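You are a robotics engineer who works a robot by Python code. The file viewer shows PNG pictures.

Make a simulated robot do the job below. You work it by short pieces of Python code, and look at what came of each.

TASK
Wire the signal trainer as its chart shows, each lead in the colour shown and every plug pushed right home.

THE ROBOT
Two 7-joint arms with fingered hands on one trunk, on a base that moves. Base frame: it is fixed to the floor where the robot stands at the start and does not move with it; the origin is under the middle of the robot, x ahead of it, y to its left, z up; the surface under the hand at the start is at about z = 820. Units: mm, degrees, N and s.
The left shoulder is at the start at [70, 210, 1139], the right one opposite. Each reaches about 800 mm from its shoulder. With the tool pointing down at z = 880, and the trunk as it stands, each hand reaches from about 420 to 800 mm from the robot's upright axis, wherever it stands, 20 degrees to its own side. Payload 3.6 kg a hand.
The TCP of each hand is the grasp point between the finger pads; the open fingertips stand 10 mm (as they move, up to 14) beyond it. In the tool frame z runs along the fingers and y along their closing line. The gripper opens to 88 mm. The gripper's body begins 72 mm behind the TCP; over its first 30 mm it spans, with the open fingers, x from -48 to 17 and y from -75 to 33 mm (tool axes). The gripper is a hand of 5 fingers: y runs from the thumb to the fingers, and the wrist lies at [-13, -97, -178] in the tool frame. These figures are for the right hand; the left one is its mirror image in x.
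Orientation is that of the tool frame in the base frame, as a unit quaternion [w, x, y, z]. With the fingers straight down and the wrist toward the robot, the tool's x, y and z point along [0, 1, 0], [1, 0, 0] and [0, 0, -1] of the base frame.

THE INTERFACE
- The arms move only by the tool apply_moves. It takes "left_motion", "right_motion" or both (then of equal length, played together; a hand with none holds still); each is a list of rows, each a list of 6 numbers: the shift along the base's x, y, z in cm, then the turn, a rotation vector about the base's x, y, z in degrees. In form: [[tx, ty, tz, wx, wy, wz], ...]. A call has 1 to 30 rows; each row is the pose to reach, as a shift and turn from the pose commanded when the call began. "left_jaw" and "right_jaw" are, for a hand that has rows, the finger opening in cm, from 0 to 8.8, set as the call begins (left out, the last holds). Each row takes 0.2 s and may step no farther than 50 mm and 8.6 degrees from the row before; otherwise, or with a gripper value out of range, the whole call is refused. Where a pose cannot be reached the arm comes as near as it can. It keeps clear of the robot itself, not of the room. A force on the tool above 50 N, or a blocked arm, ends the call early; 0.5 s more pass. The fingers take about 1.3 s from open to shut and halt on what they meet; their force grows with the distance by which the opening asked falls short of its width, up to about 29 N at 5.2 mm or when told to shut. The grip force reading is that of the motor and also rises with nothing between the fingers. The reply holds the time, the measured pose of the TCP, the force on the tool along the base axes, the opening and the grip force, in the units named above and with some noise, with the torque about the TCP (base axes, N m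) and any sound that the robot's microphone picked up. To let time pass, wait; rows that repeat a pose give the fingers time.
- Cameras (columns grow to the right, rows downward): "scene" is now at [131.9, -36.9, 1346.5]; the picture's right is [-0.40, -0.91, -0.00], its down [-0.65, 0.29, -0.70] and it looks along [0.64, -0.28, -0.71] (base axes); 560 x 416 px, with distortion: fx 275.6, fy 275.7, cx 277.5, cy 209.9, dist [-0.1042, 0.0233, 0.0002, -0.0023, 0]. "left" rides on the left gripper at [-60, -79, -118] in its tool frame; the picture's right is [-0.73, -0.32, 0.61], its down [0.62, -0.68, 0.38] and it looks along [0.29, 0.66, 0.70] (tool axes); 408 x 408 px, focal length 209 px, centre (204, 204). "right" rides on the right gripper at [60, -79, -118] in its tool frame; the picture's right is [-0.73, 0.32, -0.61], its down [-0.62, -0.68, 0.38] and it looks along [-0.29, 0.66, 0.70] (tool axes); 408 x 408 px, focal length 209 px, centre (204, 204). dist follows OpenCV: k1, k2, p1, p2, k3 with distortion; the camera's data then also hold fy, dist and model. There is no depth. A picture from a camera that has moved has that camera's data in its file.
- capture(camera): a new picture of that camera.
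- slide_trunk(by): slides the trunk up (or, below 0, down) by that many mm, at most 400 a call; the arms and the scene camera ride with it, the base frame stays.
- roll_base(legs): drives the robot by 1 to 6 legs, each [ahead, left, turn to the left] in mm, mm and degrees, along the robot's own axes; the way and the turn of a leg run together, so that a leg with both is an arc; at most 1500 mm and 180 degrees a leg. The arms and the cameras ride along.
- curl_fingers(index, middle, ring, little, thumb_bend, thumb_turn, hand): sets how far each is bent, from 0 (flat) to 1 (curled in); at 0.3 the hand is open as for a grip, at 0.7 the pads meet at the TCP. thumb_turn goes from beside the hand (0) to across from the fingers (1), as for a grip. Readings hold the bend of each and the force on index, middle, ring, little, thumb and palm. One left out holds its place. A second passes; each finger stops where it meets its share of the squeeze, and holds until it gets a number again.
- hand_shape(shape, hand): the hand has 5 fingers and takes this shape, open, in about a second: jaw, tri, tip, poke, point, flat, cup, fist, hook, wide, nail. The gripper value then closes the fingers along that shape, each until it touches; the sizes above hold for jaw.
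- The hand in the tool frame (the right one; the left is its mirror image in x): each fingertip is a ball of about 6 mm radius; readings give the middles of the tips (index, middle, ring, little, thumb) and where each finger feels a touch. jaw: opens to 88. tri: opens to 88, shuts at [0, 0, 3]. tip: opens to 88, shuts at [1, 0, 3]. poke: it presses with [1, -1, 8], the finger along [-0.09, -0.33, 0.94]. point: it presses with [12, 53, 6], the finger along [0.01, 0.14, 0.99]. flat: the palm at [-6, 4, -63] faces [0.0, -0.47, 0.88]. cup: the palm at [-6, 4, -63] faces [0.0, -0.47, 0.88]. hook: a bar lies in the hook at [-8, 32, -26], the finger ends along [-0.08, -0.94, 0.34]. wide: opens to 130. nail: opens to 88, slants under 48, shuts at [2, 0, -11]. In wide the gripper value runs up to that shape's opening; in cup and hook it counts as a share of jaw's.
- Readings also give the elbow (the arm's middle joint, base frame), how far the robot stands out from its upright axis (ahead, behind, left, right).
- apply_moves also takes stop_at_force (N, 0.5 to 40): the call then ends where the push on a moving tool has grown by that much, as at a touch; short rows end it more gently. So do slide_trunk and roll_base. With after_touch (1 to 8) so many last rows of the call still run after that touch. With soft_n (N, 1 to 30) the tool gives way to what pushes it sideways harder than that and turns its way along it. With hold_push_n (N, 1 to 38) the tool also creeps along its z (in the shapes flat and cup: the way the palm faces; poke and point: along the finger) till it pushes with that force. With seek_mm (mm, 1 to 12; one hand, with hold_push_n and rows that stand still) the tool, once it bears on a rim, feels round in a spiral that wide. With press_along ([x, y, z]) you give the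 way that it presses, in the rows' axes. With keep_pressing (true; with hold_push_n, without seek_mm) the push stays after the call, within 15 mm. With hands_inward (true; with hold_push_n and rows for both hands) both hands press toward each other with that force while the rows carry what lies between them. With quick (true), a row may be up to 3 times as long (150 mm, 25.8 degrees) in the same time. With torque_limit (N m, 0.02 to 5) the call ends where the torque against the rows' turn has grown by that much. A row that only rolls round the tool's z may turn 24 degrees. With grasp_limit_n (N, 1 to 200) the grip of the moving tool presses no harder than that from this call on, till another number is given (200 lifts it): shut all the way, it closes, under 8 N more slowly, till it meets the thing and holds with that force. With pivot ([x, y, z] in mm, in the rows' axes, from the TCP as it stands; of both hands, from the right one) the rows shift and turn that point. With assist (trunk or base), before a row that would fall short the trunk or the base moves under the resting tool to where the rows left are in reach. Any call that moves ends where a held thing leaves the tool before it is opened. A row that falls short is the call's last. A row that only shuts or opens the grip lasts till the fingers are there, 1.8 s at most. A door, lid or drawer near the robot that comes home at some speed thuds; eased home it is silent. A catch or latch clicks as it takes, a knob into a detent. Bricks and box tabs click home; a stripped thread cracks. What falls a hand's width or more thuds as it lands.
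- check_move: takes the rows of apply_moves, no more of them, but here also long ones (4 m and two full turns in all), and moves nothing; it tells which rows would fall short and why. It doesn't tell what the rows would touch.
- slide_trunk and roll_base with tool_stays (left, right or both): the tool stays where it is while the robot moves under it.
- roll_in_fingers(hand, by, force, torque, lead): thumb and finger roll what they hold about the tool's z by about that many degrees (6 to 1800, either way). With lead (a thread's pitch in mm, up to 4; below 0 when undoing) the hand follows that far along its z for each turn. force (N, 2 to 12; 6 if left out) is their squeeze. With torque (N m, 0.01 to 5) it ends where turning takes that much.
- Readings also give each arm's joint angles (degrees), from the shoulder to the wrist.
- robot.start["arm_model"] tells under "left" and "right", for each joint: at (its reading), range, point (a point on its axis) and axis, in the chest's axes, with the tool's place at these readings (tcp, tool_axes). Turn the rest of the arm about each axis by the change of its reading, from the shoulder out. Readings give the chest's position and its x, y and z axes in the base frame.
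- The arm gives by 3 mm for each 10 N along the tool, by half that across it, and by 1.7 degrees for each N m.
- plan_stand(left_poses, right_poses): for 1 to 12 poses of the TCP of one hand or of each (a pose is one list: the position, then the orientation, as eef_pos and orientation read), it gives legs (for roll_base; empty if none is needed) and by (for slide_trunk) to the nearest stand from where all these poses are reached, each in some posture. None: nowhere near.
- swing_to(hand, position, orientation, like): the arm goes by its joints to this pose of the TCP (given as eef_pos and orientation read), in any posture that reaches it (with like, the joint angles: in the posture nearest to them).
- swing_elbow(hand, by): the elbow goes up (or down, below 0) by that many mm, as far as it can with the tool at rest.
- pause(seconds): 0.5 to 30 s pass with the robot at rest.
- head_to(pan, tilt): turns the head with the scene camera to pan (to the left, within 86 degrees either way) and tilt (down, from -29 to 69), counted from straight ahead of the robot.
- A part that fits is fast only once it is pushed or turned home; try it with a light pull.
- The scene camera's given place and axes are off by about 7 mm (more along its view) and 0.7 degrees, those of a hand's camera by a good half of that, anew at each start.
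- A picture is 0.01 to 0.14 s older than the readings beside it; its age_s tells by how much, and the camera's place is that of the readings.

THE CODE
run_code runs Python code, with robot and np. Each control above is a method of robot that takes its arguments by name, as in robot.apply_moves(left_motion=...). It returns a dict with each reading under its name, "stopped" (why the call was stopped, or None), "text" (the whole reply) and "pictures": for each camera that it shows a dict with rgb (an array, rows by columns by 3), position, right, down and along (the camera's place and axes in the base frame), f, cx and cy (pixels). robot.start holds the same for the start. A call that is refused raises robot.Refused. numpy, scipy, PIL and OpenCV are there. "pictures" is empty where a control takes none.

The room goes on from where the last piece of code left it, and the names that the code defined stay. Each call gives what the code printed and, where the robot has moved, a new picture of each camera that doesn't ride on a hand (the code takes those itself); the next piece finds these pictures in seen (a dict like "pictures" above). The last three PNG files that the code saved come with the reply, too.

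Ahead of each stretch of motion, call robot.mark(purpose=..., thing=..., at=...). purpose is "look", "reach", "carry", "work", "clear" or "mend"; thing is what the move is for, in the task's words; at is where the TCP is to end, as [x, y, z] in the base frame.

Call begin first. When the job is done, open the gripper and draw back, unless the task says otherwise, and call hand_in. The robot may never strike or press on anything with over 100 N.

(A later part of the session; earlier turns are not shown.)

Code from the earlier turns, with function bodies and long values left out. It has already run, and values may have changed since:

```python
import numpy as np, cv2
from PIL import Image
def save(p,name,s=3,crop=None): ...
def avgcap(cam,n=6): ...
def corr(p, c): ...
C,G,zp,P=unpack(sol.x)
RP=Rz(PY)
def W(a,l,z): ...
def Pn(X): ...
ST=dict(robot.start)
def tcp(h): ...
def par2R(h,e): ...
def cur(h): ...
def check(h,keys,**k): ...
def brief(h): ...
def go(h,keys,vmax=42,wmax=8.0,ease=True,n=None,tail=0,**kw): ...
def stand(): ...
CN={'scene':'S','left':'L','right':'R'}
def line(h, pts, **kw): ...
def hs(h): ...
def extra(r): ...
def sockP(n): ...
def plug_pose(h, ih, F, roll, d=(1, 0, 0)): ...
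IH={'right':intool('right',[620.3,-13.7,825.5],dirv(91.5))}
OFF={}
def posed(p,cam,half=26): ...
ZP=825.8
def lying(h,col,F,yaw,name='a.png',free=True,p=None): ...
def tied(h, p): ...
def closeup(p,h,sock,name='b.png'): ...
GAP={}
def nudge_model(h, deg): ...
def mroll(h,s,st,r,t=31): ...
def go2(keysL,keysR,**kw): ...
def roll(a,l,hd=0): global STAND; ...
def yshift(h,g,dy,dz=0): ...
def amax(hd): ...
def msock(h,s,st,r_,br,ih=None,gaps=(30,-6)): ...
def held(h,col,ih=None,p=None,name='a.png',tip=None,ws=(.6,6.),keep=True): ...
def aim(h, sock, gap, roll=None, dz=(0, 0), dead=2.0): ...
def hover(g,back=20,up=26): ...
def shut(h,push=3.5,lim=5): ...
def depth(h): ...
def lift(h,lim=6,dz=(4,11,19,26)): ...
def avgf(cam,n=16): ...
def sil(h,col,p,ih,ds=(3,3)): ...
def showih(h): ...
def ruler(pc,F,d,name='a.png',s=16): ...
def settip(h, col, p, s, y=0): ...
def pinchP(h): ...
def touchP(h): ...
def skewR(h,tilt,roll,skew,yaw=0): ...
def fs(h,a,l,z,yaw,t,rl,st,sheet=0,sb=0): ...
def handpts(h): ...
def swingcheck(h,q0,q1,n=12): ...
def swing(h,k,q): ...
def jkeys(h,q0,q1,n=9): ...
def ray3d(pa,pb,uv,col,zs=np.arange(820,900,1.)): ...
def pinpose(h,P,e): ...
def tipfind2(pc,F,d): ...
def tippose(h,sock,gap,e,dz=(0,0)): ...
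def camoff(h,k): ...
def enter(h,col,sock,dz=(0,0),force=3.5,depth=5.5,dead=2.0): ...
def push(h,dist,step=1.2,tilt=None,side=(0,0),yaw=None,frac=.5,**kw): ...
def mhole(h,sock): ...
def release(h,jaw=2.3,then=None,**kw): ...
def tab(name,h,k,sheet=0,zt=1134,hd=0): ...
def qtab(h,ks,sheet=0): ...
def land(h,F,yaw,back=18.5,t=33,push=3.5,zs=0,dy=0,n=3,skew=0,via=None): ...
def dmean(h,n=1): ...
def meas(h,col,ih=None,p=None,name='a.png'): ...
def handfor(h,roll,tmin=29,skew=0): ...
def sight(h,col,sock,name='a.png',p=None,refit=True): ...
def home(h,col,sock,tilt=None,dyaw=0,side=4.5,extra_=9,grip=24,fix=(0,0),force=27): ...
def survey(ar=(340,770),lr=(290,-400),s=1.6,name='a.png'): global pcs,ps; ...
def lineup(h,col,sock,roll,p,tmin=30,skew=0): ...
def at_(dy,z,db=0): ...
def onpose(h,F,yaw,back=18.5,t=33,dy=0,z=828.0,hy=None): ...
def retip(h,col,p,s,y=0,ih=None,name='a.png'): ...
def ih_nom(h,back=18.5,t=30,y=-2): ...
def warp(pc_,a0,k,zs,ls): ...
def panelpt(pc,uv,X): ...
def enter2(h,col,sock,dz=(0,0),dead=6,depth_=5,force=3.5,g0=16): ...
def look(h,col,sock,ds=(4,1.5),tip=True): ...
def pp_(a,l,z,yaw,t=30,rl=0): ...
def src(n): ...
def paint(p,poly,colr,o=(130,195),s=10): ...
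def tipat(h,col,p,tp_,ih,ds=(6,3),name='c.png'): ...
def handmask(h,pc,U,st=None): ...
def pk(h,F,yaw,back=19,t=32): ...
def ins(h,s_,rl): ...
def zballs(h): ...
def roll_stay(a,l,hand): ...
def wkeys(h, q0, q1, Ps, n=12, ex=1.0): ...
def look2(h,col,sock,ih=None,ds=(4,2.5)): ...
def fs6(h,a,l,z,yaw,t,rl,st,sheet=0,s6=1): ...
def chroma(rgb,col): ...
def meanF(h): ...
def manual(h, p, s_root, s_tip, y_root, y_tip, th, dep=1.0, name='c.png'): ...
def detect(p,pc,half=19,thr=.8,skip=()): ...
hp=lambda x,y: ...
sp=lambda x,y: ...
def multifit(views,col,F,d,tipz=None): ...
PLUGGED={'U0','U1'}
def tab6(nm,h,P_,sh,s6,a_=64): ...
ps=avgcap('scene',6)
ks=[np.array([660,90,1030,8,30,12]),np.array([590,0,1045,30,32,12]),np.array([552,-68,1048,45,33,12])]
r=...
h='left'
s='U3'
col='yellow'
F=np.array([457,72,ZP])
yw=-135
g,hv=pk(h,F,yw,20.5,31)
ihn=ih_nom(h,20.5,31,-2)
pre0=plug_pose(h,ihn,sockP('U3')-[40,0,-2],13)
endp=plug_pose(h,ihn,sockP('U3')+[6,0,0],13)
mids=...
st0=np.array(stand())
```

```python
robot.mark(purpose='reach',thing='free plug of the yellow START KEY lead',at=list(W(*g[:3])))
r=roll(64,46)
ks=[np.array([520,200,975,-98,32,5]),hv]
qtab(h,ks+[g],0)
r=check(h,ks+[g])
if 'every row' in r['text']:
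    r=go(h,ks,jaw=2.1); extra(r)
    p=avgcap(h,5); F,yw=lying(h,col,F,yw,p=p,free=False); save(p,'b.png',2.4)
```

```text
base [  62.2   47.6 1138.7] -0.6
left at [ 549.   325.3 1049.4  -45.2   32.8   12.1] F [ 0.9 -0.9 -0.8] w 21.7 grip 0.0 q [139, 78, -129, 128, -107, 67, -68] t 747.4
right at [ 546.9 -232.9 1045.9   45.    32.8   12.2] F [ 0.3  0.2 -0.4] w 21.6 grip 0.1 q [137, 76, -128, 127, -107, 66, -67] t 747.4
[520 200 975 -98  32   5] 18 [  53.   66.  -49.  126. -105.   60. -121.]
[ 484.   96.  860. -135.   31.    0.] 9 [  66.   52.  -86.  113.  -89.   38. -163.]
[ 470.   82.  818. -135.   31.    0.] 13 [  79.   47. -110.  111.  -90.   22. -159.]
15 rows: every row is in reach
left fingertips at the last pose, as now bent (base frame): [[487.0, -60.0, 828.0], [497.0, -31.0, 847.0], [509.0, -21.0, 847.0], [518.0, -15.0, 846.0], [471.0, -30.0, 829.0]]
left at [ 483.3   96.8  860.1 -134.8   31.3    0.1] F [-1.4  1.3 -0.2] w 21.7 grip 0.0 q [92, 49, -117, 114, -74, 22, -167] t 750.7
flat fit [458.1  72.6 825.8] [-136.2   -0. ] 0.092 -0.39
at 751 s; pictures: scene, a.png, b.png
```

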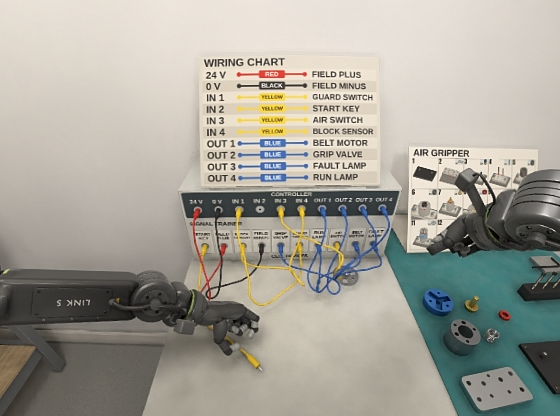

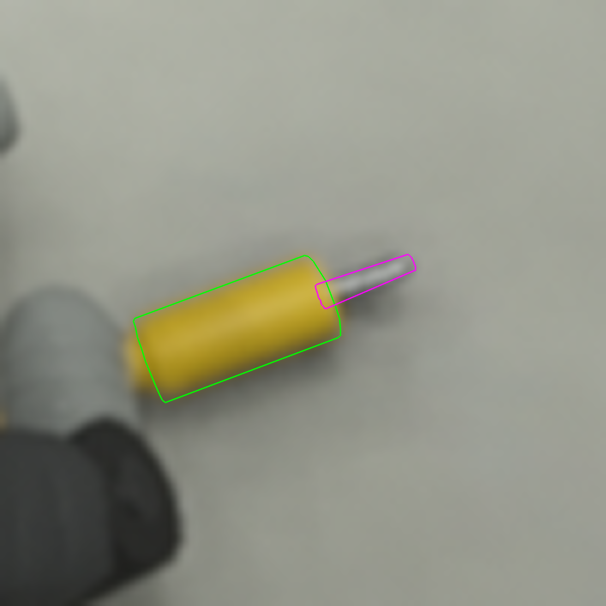

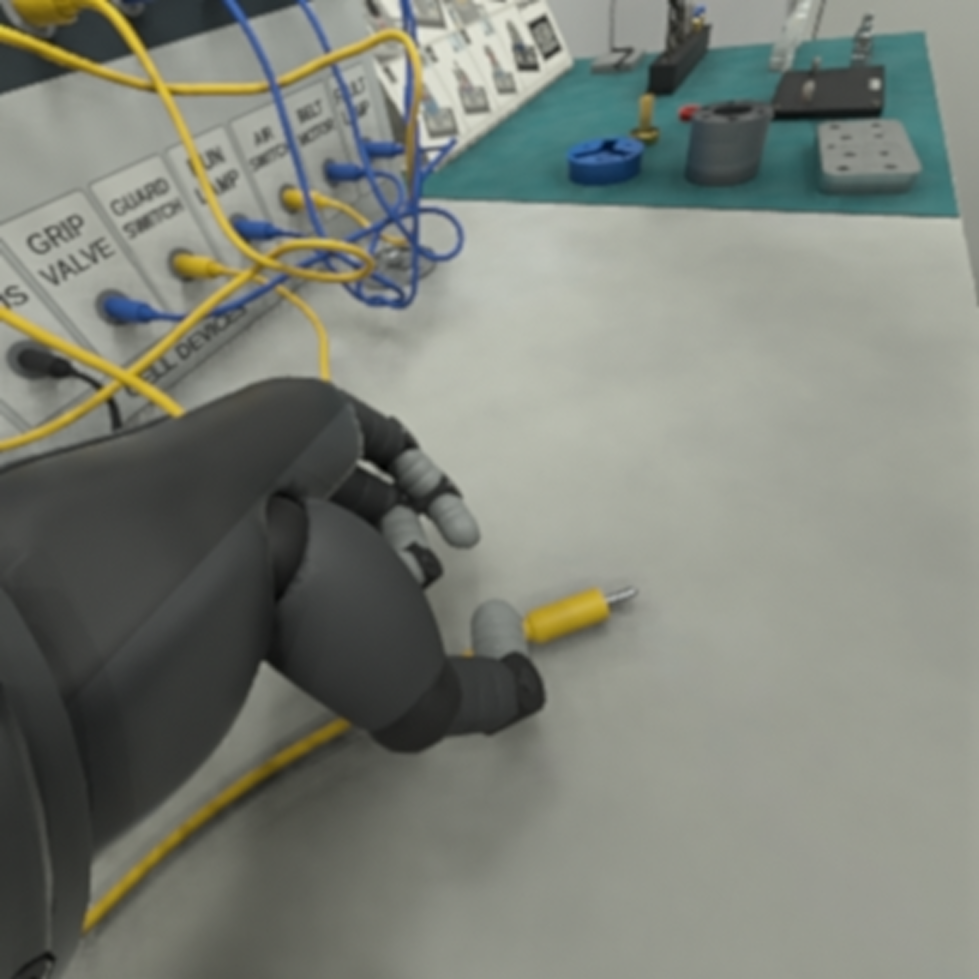

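```python
zb=land(h,F,yw,back=20.5,t=31,skew=1); print('zb',zb)
p=avgcap(h,4); save(p,'b.png',2.4)
if zb<829:
    shut(h)
    robot.mark(purpose='carry',thing='yellow START KEY lead plug to IN 2',at=list(W(*pre0[:3])))
    lift(h,lim=6,dz=(4,11,18))
    p=avgcap(h,4); save(p,'c.png',2.4)
```

```text
left at [ 472.5   82.6  818.2 -135.4   30.6   -0.3] F [-0.6  0.3  0.5] w 21.7 grip 0.0 q [84, 46, -117, 111, -87, 17, -160] t 753.1
left at [ 473.5   82.6  815.8 -135.3   30.6   -0.5] F [0.8 0.3 7. ] w 21.1 grip 0.0 q [84, 45, -117, 111, -86, 17, -161] t 754.4
  tips [-1.8, 16.1, -10.9] [-3.3, -17.2, -12.2] ff [1.7, 0.0, 0.1, 0.0, 4.3, 0.0] touch [[2.0, 12.5, -5.4], None, None, None, [1.6, -19.3, -5.0]] M [0.05 0.04 0.01]
  ballsP [array([487.6,  74. , 826.2]), array([463.8,  97.2, 827.8])] touchP [array([485.5,  76.8, 819.5]), array([462.7,  99.1, 819.1])]
zb 827.8400152822464
left at [ 472.9   82.8  815.4 -135.4   30.6   -0.3] F [0. 1. 2.] w 8.1 grip 3.1 q [84, 45, -117, 111, -87, 17, -160] t 755.7
  tips [-3.1, 8.0, -11.9] [-2.0, -12.9, -12.2] ff [3.7, 0.0, 0.0, 0.0, 4.4, 0.0] touch [[-2.8, 5.2, -9.6], None, None, None, [-1.0, -10.2, -10.5]] M [-0.02  0.02 -0.01]
  ballsP [array([480.9,  79.6, 827.3]), array([467. ,  95.2, 826.8])] touchP [array([478.3,  80.9, 825.1]), array([468.9,  93.3, 824.9])]
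left at [ 473.6   83.8  833.6 -135.4   30.6   -0.3] F [0.1 0.4 0.2] w 7.2 grip 2.7 q [86, 46, -116, 113, -86, 19, -159] t 757.0
  tips [-3.1, 8.0, -11.9] [-2.0, -12.9, -12.2] ff [2.7, 0.0, 0.0, 0.0, 2.7, 0.0] touch [[-2.8, 3.1, -9.8], None, None, None, [-2.0, -7.9, -12.4]] M [ 0.01  0.   -0.06]
  shallow by 0.9
at 757 s; pictures: scene, b.png, c.png
```

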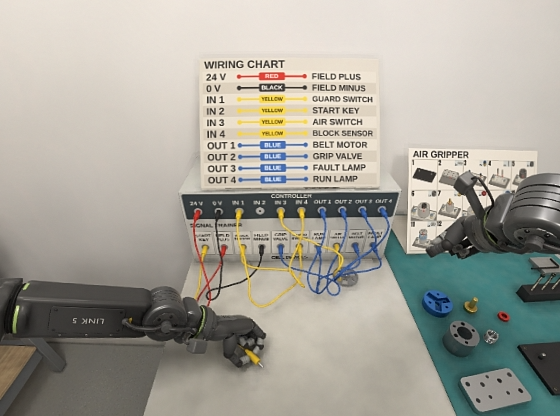

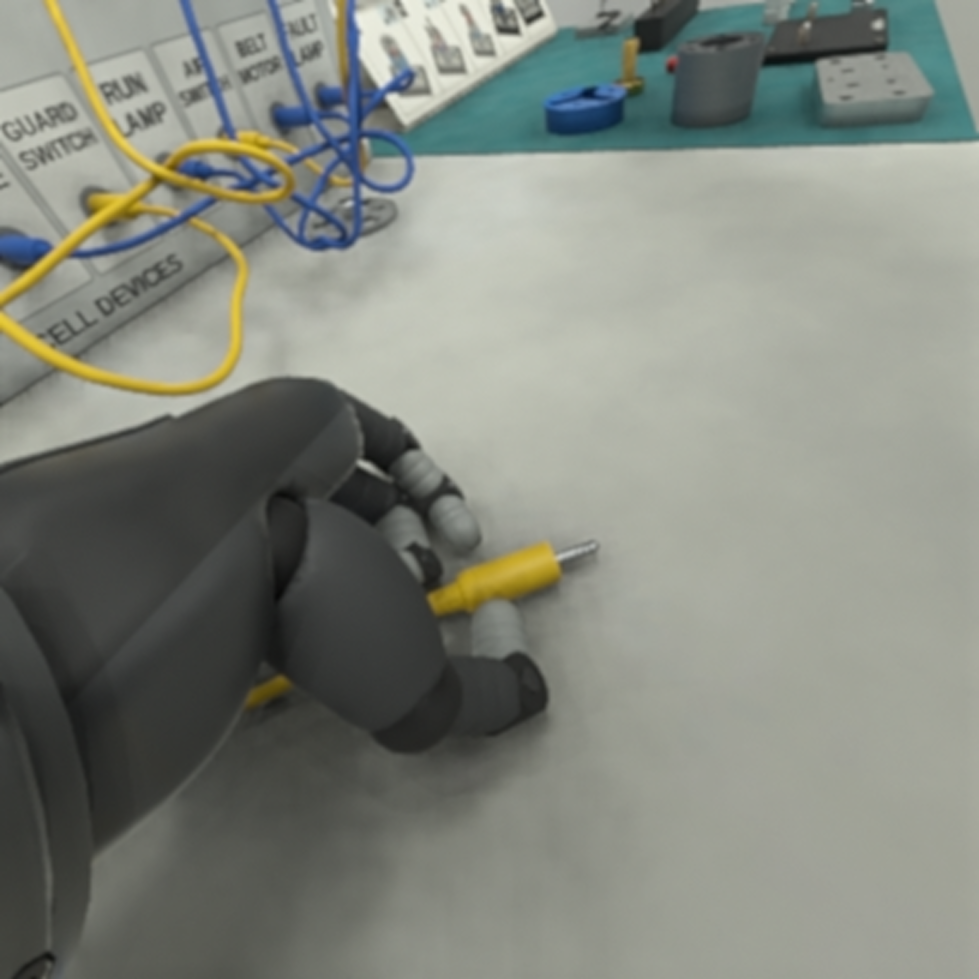

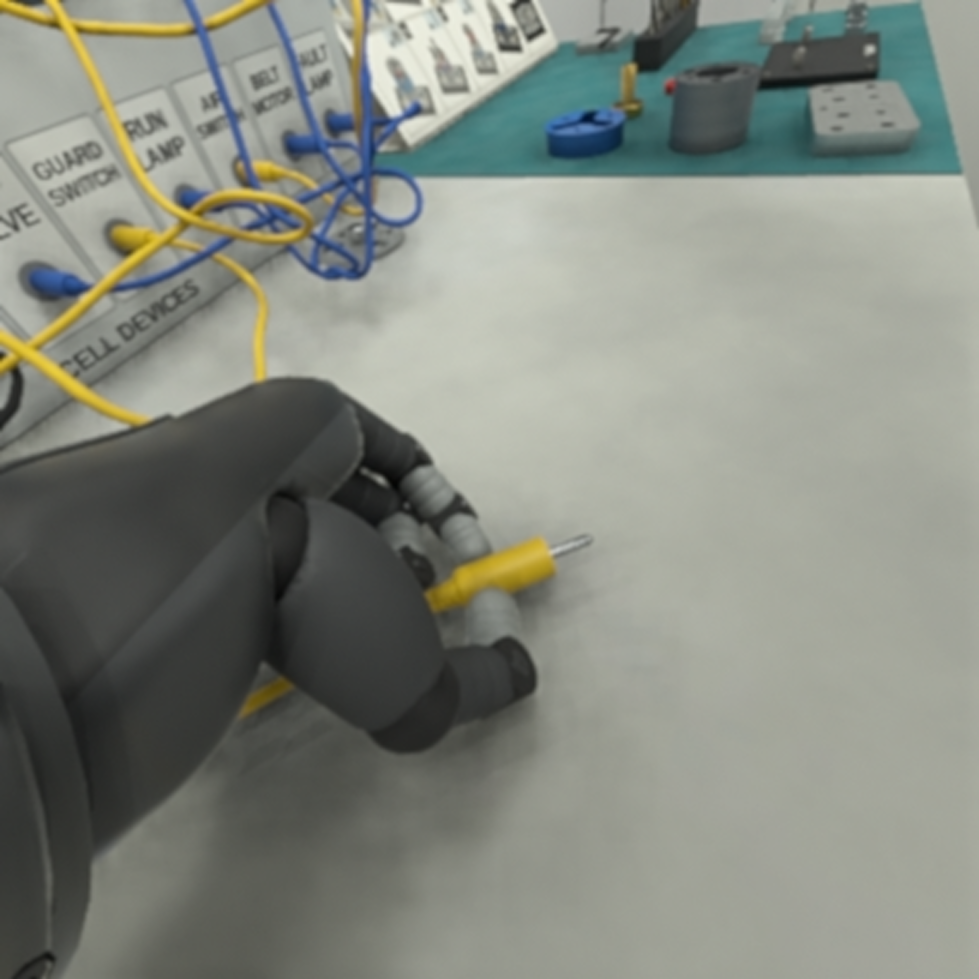

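```python
ks=[np.array([484,88,882,-126,35,2]),np.array([520,65,942,-90,41,6]),np.array([578,55,982,-45,41,10]),np.array([643,68,992,-8,37,12]),pre0]
r=check(h,ks,vmax=32)
if 'every row' in r['text']:
    r=go(h,ks,jaw=0,grasp_limit_n=22,vmax=32); extra(r); hs(h)
    ih=ih_nom(h,19.5,31,-2)
    p=look2(h,col,s,ih); save(p,'a.png',2.4)
```

```text
20 rows: every row is in reach
left fingertips at the last pose, as now bent (base frame): [[689.0, -109.0, 989.0], [663.0, -109.0, 1015.0], [647.0, -107.0, 1013.0], [636.0, -106.0, 1013.0], [683.0, -129.0, 994.0]]
left at [696.2  68.4 980.6   1.8  30.8  12.6] F [-0.4 -0.7  0.3] w 4.7 grip 10.2 q [113, -2, -126, 69, -89, 81, -8] t 762.2
  tips [-3.2, 6.8, -9.9] [-2.2, -12.4, -11.3] ff [8.7, 0.0, 0.0, 0.1, 8.0, 0.0] touch [[-2.6, 2.6, -8.3], None, None, None, [-2.1, -7.7, -9.4]] M [-0.01 -0.02 -0.01]
in tool [-18.7  -1.1   0. ] tilt 29.0 yaw 4.1 back 19.2 axis-pinch [0.8 0.3 1.3] th 10.2
sockets ['U3'] off [ 0.4 -0.3  0.1] dir [6.2 0.9]
   tip-socket [-27.8  -1.7   1.2]  face-socket [-41.7  -3.2   0.9] camera off panel 64
pinch-axis [-60.8  -5.3   2.2] depth 1.7
at 763 s; pictures: scene, c.png, b.png, a.png
```

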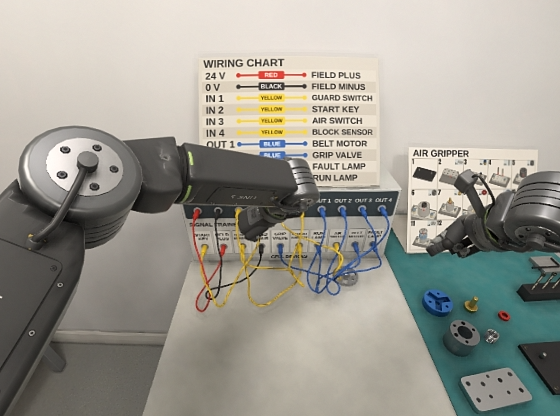

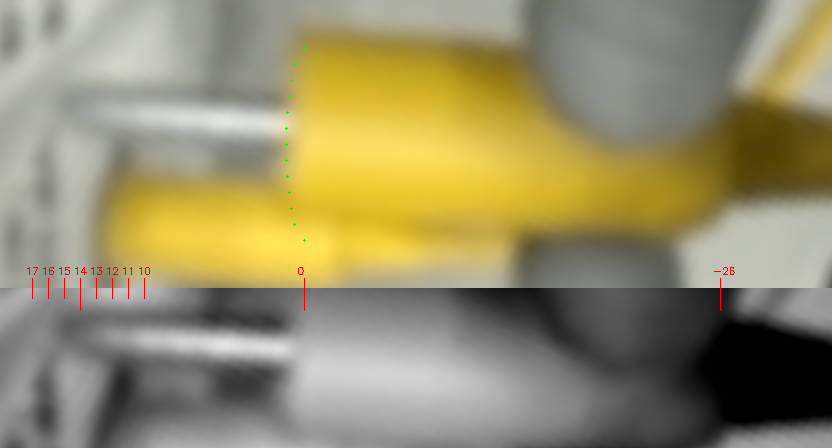

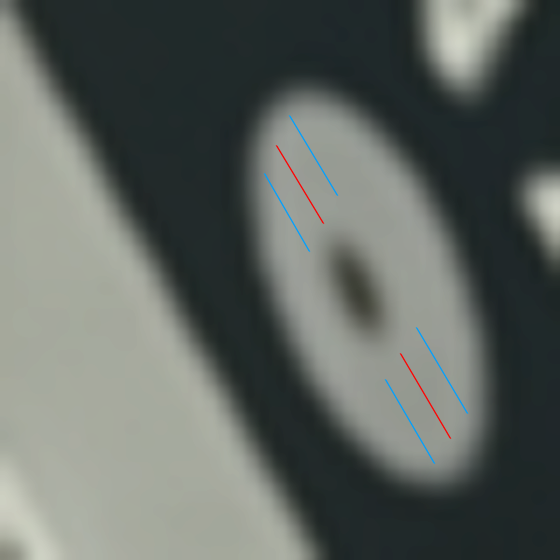

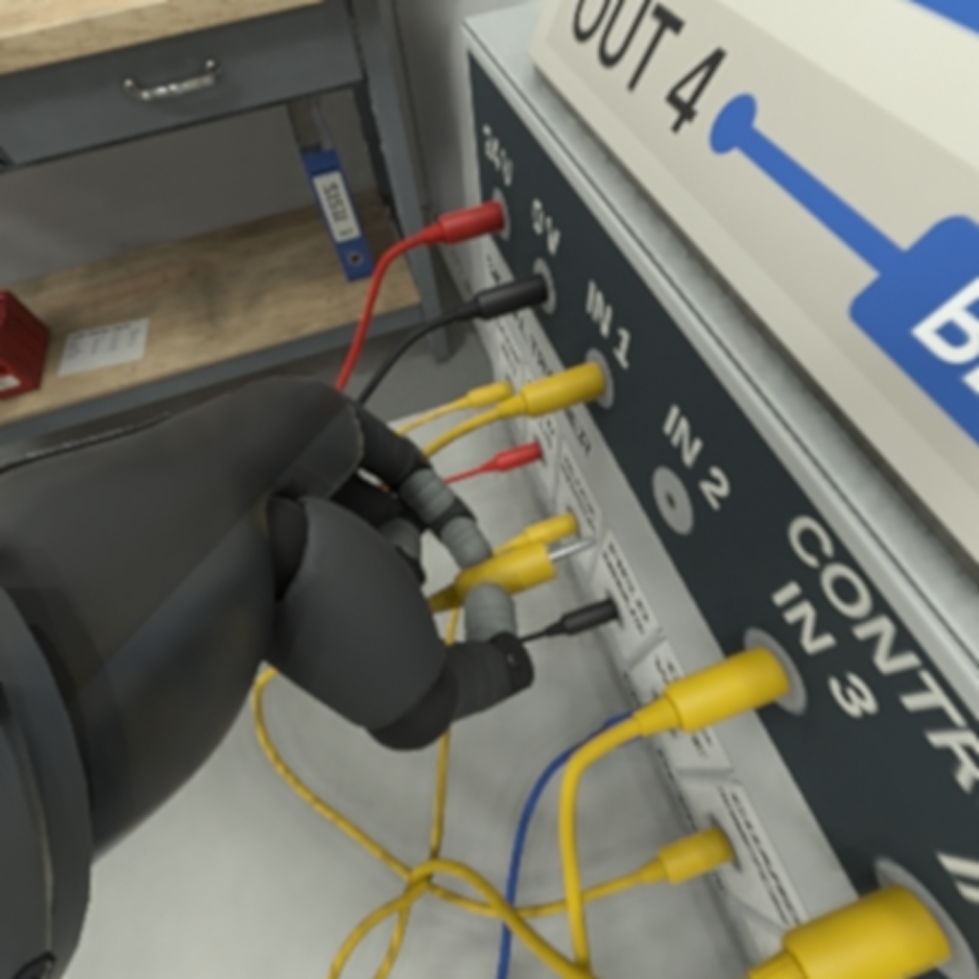

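```python
ih_b=IH[h]
manual(h,p,0.0,14.3,-1.35,-2.35,8,dep=1.5); _=sight(h,col,s,p=p,refit=False)
e=handfor(h,13,29,0); k=tippose(h,s,19,e); print(k.round(1)); qtab(h,[k,tippose(h,s,-8,e)],0)
```

```text
[ 0.4  0.5 -0.3 -0.2 -1.3 -0.1 -0.9  0.8]
in tool [-18.6  -2.7   0.4] tilt 28.3 yaw 0.5 back 19.2 axis-pinch [ 1.  -0.1  1.9] th 7.8
sockets ['U3'] off [ 0.4 -0.3  0.1] dir [2.9 2.3]
   tip-socket [-27.6  -4.2   1.5]  face-socket [-41.5  -4.9   0.9] camera off panel 64
[718.5  74.  980.   -0.5  29.   13. ]
[719.  74. 980.  -1.  29.  13.] 9 [ 115.   -7. -137.   61.  -76.   72.  -18.]
[746.  74. 980.  -1.  29.  13.] 8 [ 110.  -10. -138.   48.  -76.   73.  -26.]
at 763 s; pictures: c.png, a.png
```

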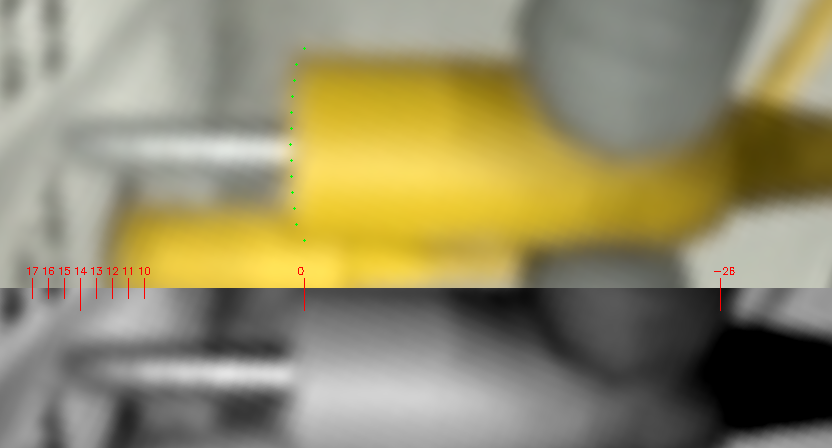

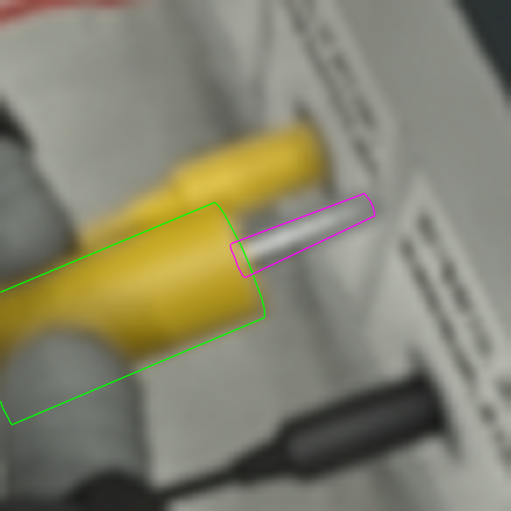

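```python
ih_m=IH[h]
r=go(h,[k],vmax=9); hs(h)
p=avgcap(h,6); _=sight(h,col,s,p=p,refit=False)
pc=corr(tied(h,p),C[CN[h]]); pp,R=tcp(h); ruler(pc,pp+R@IH[h][0],R@IH[h][1],'c.png'); closeup(p,h,s)
sil(h,col,p,ih_m,ds=(4,2.5)); showih(h); ih_s=IH[h]; _=sight(h,col,s,p=p,refit=False,name=None); IH[h]=ih_m
```

```text
left at [718.6  75.5 979.7  -0.3  29.1  13. ] F [ 1.  -0.1  0.2] w 4.8 grip 9.6 q [110, -2, -126, 62, -88, 79, -16] t 763.8
  tips [-3.2, 6.8, -9.9] [-2.2, -12.4, -11.3] ff [8.5, 0.0, 0.1, 0.1, 8.0, 0.0] touch [[-1.5, 3.0, -8.5], None, None, None, [-1.7, -9.0, -10.1]] M [-0.   -0.03 -0.01]
sockets ['U3'] off [0.3 0.5 0.2] dir [0.4 0.7]
   tip-socket [-4.7  0.9 -0.4]  face-socket [-18.7   0.8  -0.6] camera off panel 40
in tool [-18.4  -1.1  -0.1] tilt 26.8 yaw 4.4 back 18.8 axis-pinch [1.  0.3 2. ] th 8.3
sockets ['U3'] off [0.3 0.5 0.2] dir [4.5 1.3]
   tip-socket [-5.2  3.6 -0.3]  face-socket [-19.2   2.5  -0.6] camera off panel 40
at 764 s; pictures: scene, a.png, c.png, b.png
```

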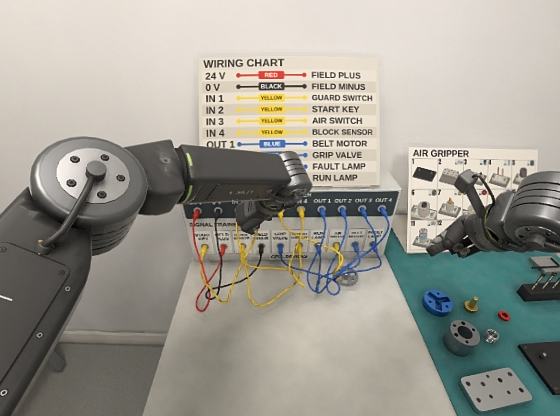

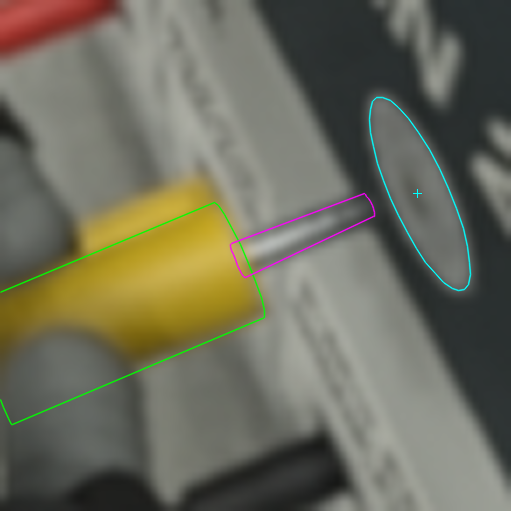

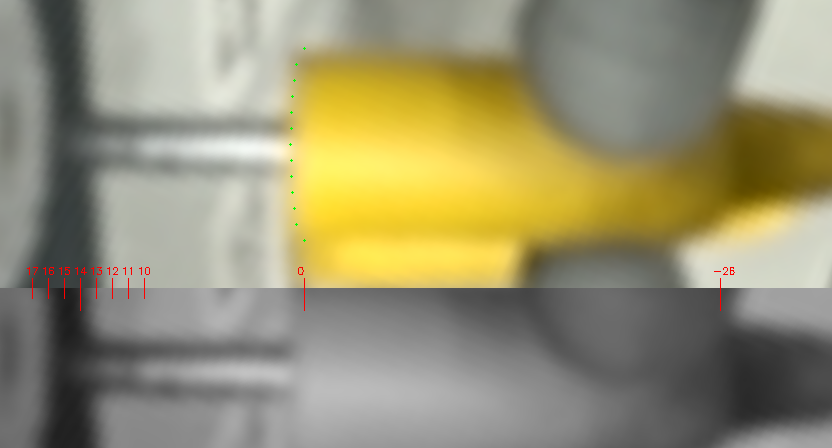

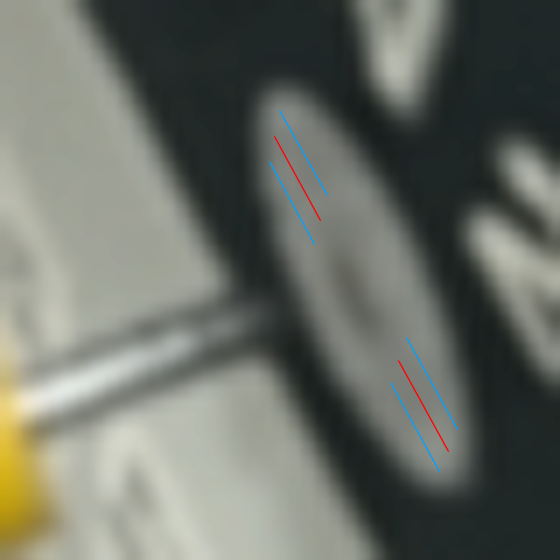

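```python
robot.mark(purpose='work',thing='yellow plug into IN 2',at=list(W(728,74,980)))
def look3():
    p=avgcap(h,6); _=sight(h,col,s,p=p,refit=False)
    pc=corr(tied(h,p),C[CN[h]]); pp,R=tcp(h); ruler(pc,pp+R@IH[h][0],R@IH[h][1],'c.png'); closeup(p,h,s); print('pinch-axis',(pinchP(h)-sockP(s)-OFF[h]).round(1),'depth',depth(h)); return p
a_=aim(h,s,16.5,dead=4); c=cur(h)
pts=[a_]+[aim(h,s,g_,dead=4) for g_ in np.arange(15.8,8.99,-.9)]
r=line(h,pts,stop_at_force=3.2); hs(h); extra(r); p=look3()
```

```text
STOPPED: stopped in row 9 (left hand): the force on the tool changed by as much as was asked; the commanded pose now lies on the row's line, as far along as the tool got
left at [727.9  73.2 979.3  -0.3  29.2  13. ] F [-2.3 -0.1 -0.4] w 3.9 grip 21.1 q [108, -2, -124, 58, -90, 80, -19] t 766.9
  tips [-3.2, 6.8, -9.9] [-2.4, -10.5, -11.4] ff [17.2, 0.0, 0.0, 0.0, 16.6, 0.0] touch [[-1.2, 2.8, -7.2], None, None, None, [-1.2, -7.3, -7.9]] M [-0.02 -0.07  0.01]
  > stopped in row 9 (left hand): the force on the tool changed by as much as was asked; the commanded pose now lies on the row's line, as far along as the tool got
sockets ['U3'] off [ 1.1 -1.  -0.1] dir [0.4 0.8]
   tip-socket [ 3.7  0.1 -0.4]  face-socket [-10.3  -0.   -0.6] camera off panel 31
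pinch-axis [-29.4   1.4   1. ] depth 3.5
at 767 s; pictures: scene, a.png, c.png, b.png
```

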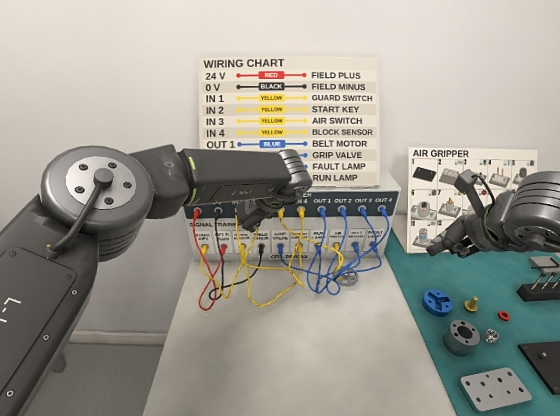

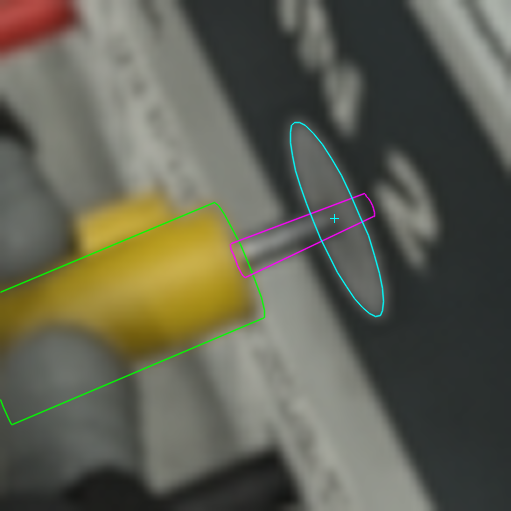

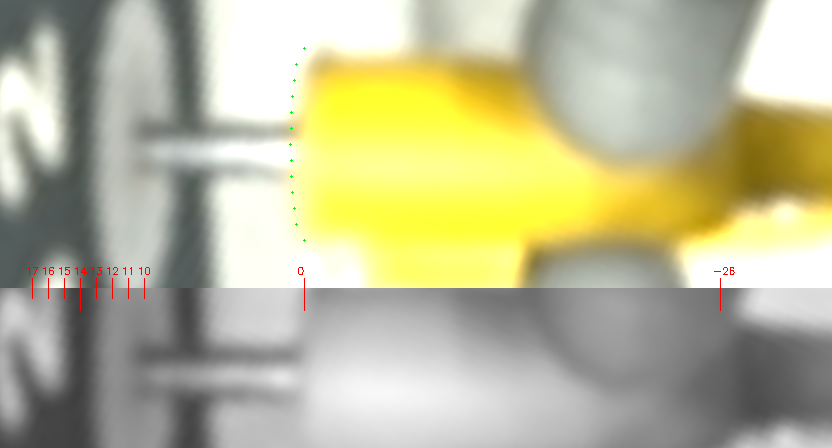

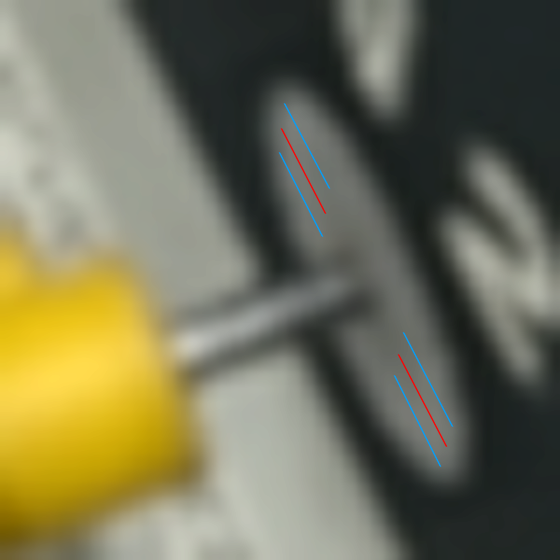

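```python
ok=home(h,col,s,tilt=28.5,dyaw=0,fix=(-0.7,0.6)); print(ok,GAP[h])
```

```text
left at [739.7  73.2 982.3   0.1  28.5  12.7] F [-18.    6.4  -0.5] w 4.3 grip 24.1 q [105, -6, -124, 48, -90, 81, -24] t 769.4
  tips [-3.6, 8.2, -10.8] [-0.4, -10.1, -13.0] ff [25.6, 0.0, 0.0, 0.0, 18.4, 0.0] touch [[-3.5, 4.9, -8.3], None, None, None, [0.5, -5.2, -10.7]] M [-0.06 -0.11  0.1 ]
  > heard: snap
M at hole [-20.   3.  18.]
moved in hand [ 2.2  2.3 -2.1] 0.4 deg sockets [] off [ 1.1 -1.  -0.1] dir [0.7 0.5]
   tip-socket [12.7  2.5  2.6]  face-socket [-1.3  2.3  2.4] camera off panel 18
pinch-axis [-18.8   2.3   4.6] 2.3
True [-1.3   2.33  2.45]
at 769 s; pictures: scene, a.png, b.png
```

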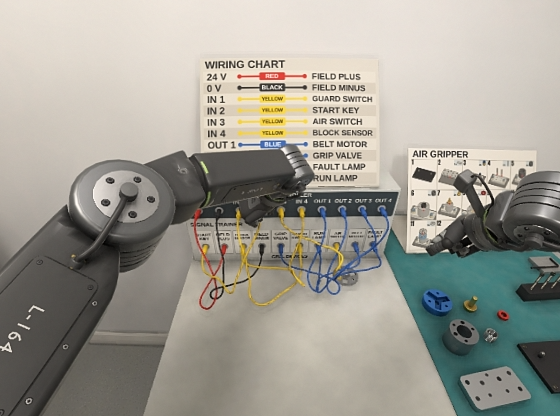

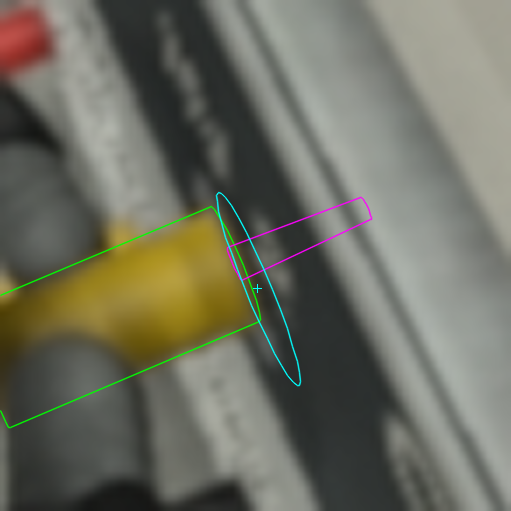

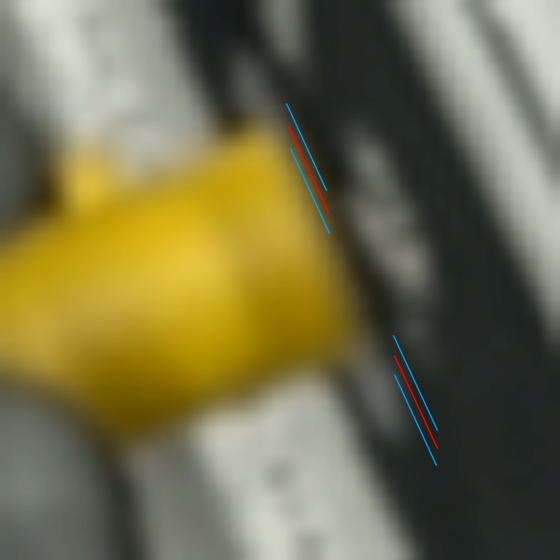

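```python
PLUGGED.add('U3')
r=release(h,jaw=2.1); brief(h)
pL=avgcap(h,8); save(pL,'a.png',3)
pR=avgcap('right',8); save(pR,'b.png',3)
```

```text
left at [739.   71.6 980.4  -0.2  28.   12.8] F [0.7 1.5 1.6] w 4.1 grip 24.0 q [106, -4, -124, 52, -90, 81, -23] t 770.5
left at [ 713.8   78.6 1011.9   -0.3   28.1   12.7] F [ 1.5 -0.7 -0.2] w 21.0 grip 0.0 q [114, -1, -125, 64, -86, 81, -19] t 773.2
left at [ 713.8   78.6 1011.9   -0.3   28.1   12.7] F [ 1.5 -0.7 -0.2] w 21.0 grip 0.0 q [114, -1, -125, 64, -86, 81, -19] t 773.2
at 773 s; pictures: scene, a.png, b.png
```

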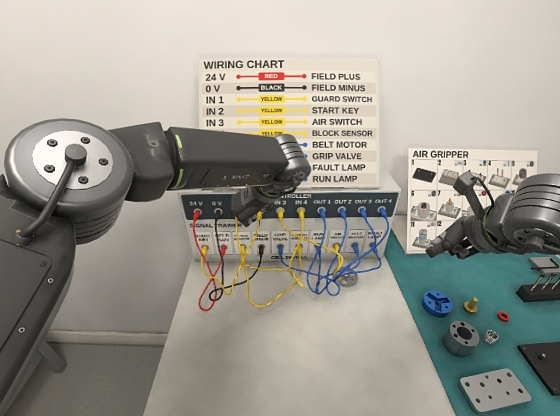

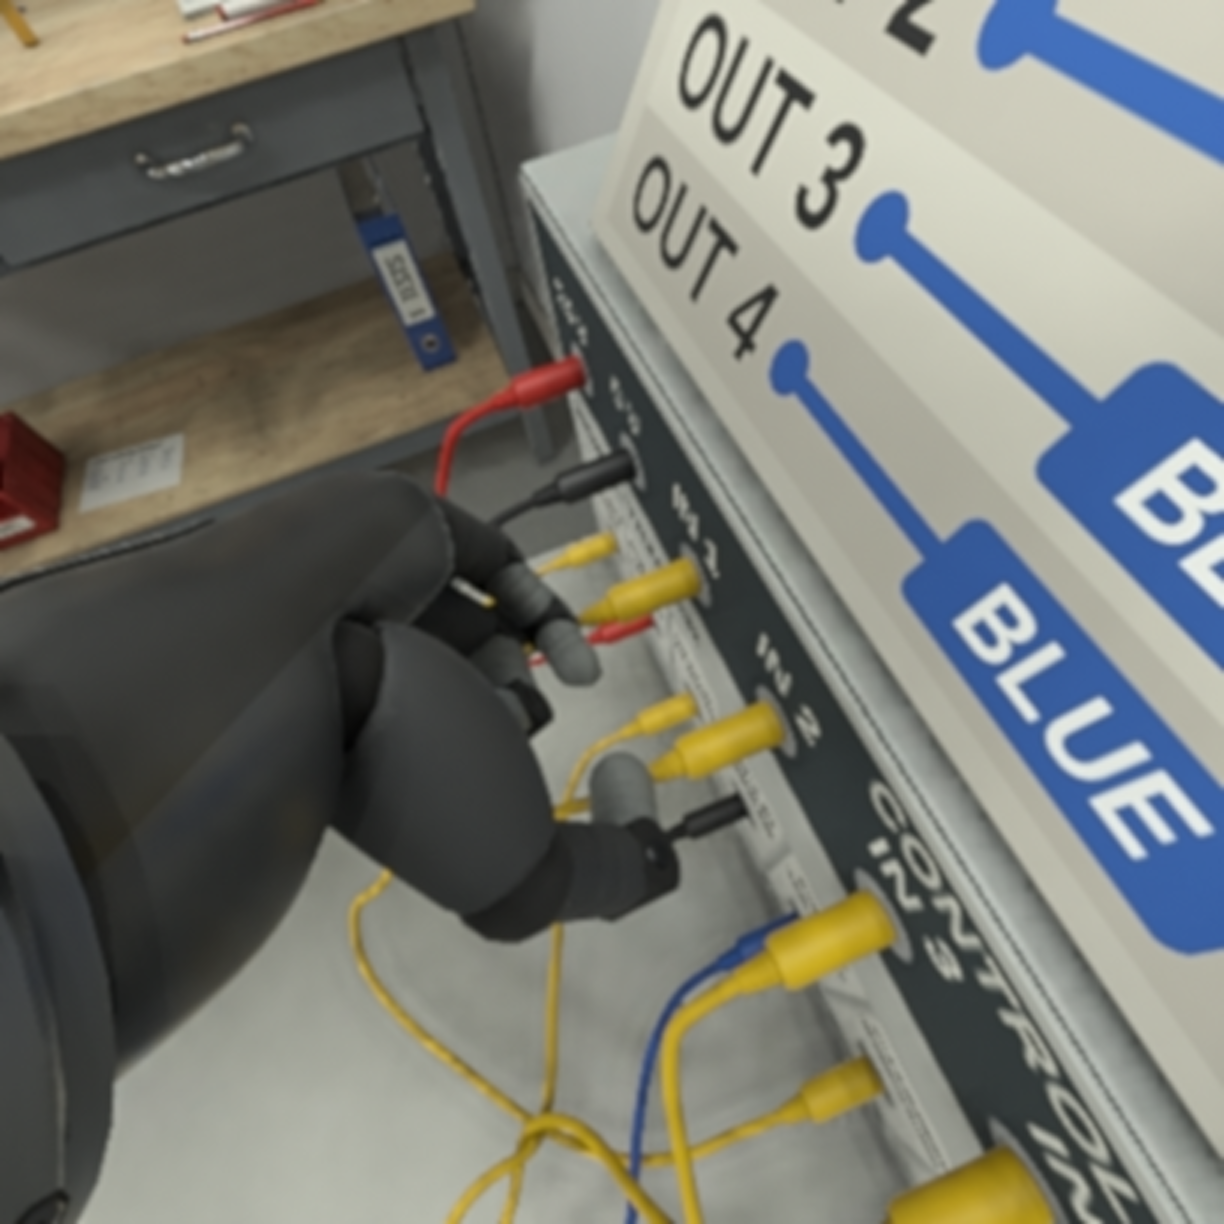

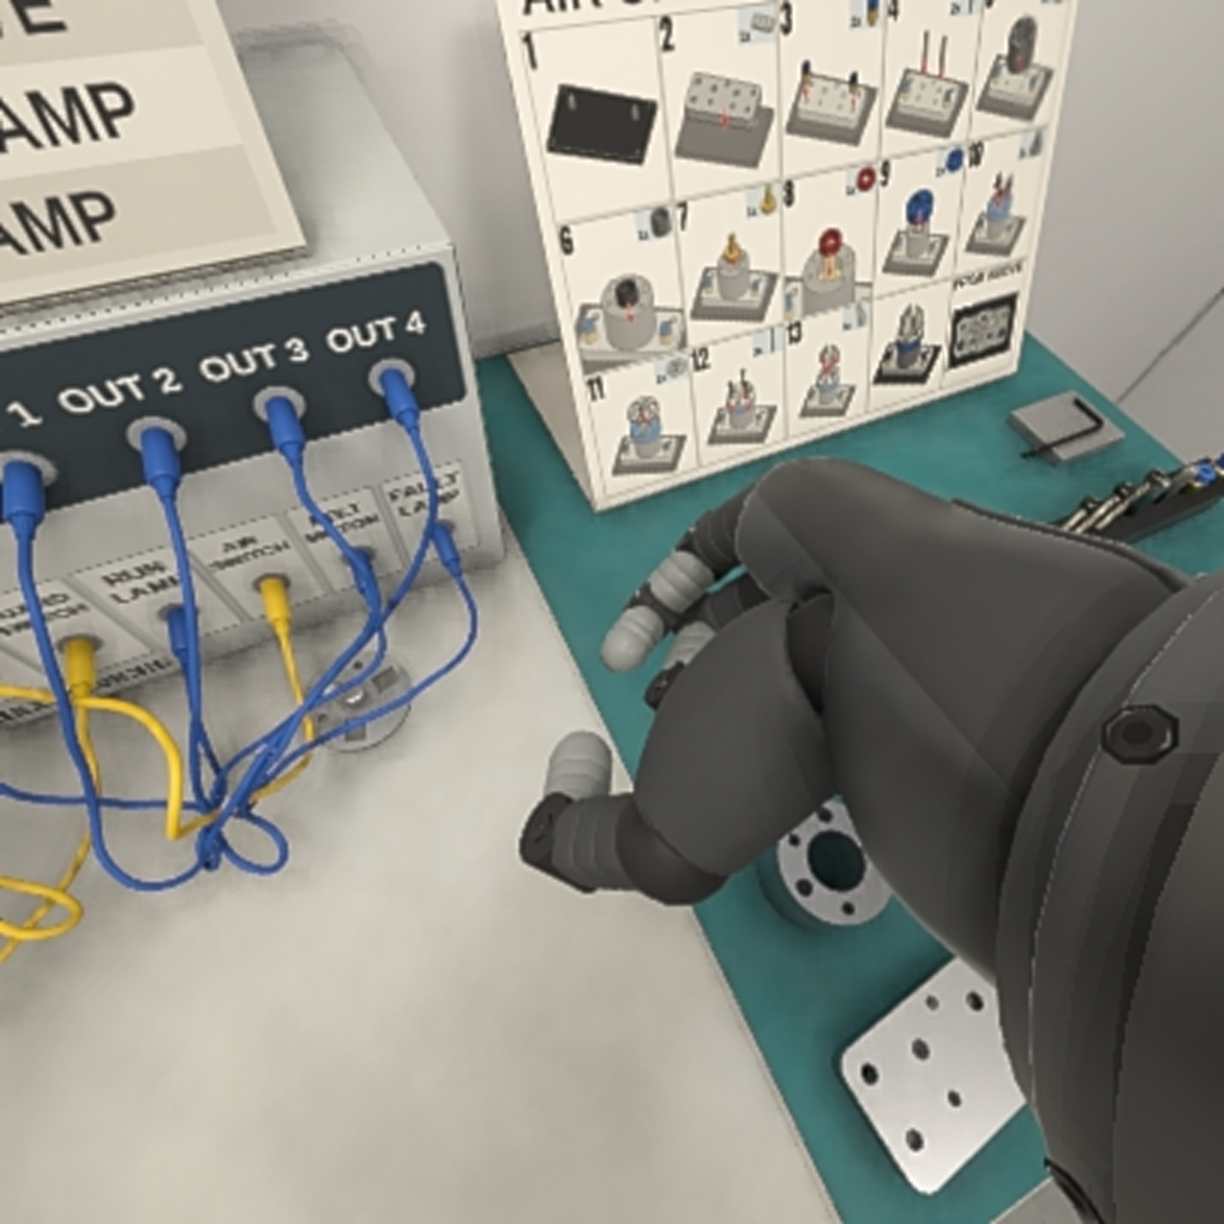

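```python
ks=[np.array([655,112,1036,-9,30,12]),np.array([590,205,1046,-30,32,12]),np.array([548,310,1048,-45,33,12])]
qtab(h,ks,0)
robot.mark(purpose='clear',thing='wired signal trainer',at=list(W(*ks[-1][:3])))
r=check(h,ks)
if 'every row' in r['text']:
    r=go(h,ks,jaw=4.5); extra(r)
    ps=avgcap('scene',16); pcs=posed(ps,'S')
    im=Image.fromarray(ps['rgb'].clip(0,255).astype(np.uint8)).crop((170,45,415,320)); im.resize((245*5,275*5),Image.LANCZOS).save('a.png')
    pL2=avgcap('left',8); save(pL2,'b.png',3)
```

```text
[ 655  112 1036   -9   30   12] 12 [ 131.    7. -134.   91.  -83.   69.  -13.]
[ 590  205 1046  -30   32   12] 14 [ 136.   40. -131.  121. -105.   67.  -26.]
[ 548  310 1048  -45   33   12] 13 [ 133.   76. -123.  129. -109.   68.  -64.]
9 rows: every row is in reach
left fingertips at the last pose, as now bent (base frame): [[626.0, 165.0, 1054.0], [601.0, 178.0, 1078.0], [590.0, 190.0, 1077.0], [584.0, 198.0, 1076.0], [596.0, 149.0, 1062.0]]
left at [ 548.5  310.9 1048.9  -44.9   33.    12.4] F [ 0.4 -0.3  0. ] w 42.8 grip 0.0 q [137, 76, -127, 129, -108, 67, -64] t 776.3
at 776 s; pictures: scene, a.png, b.png
```

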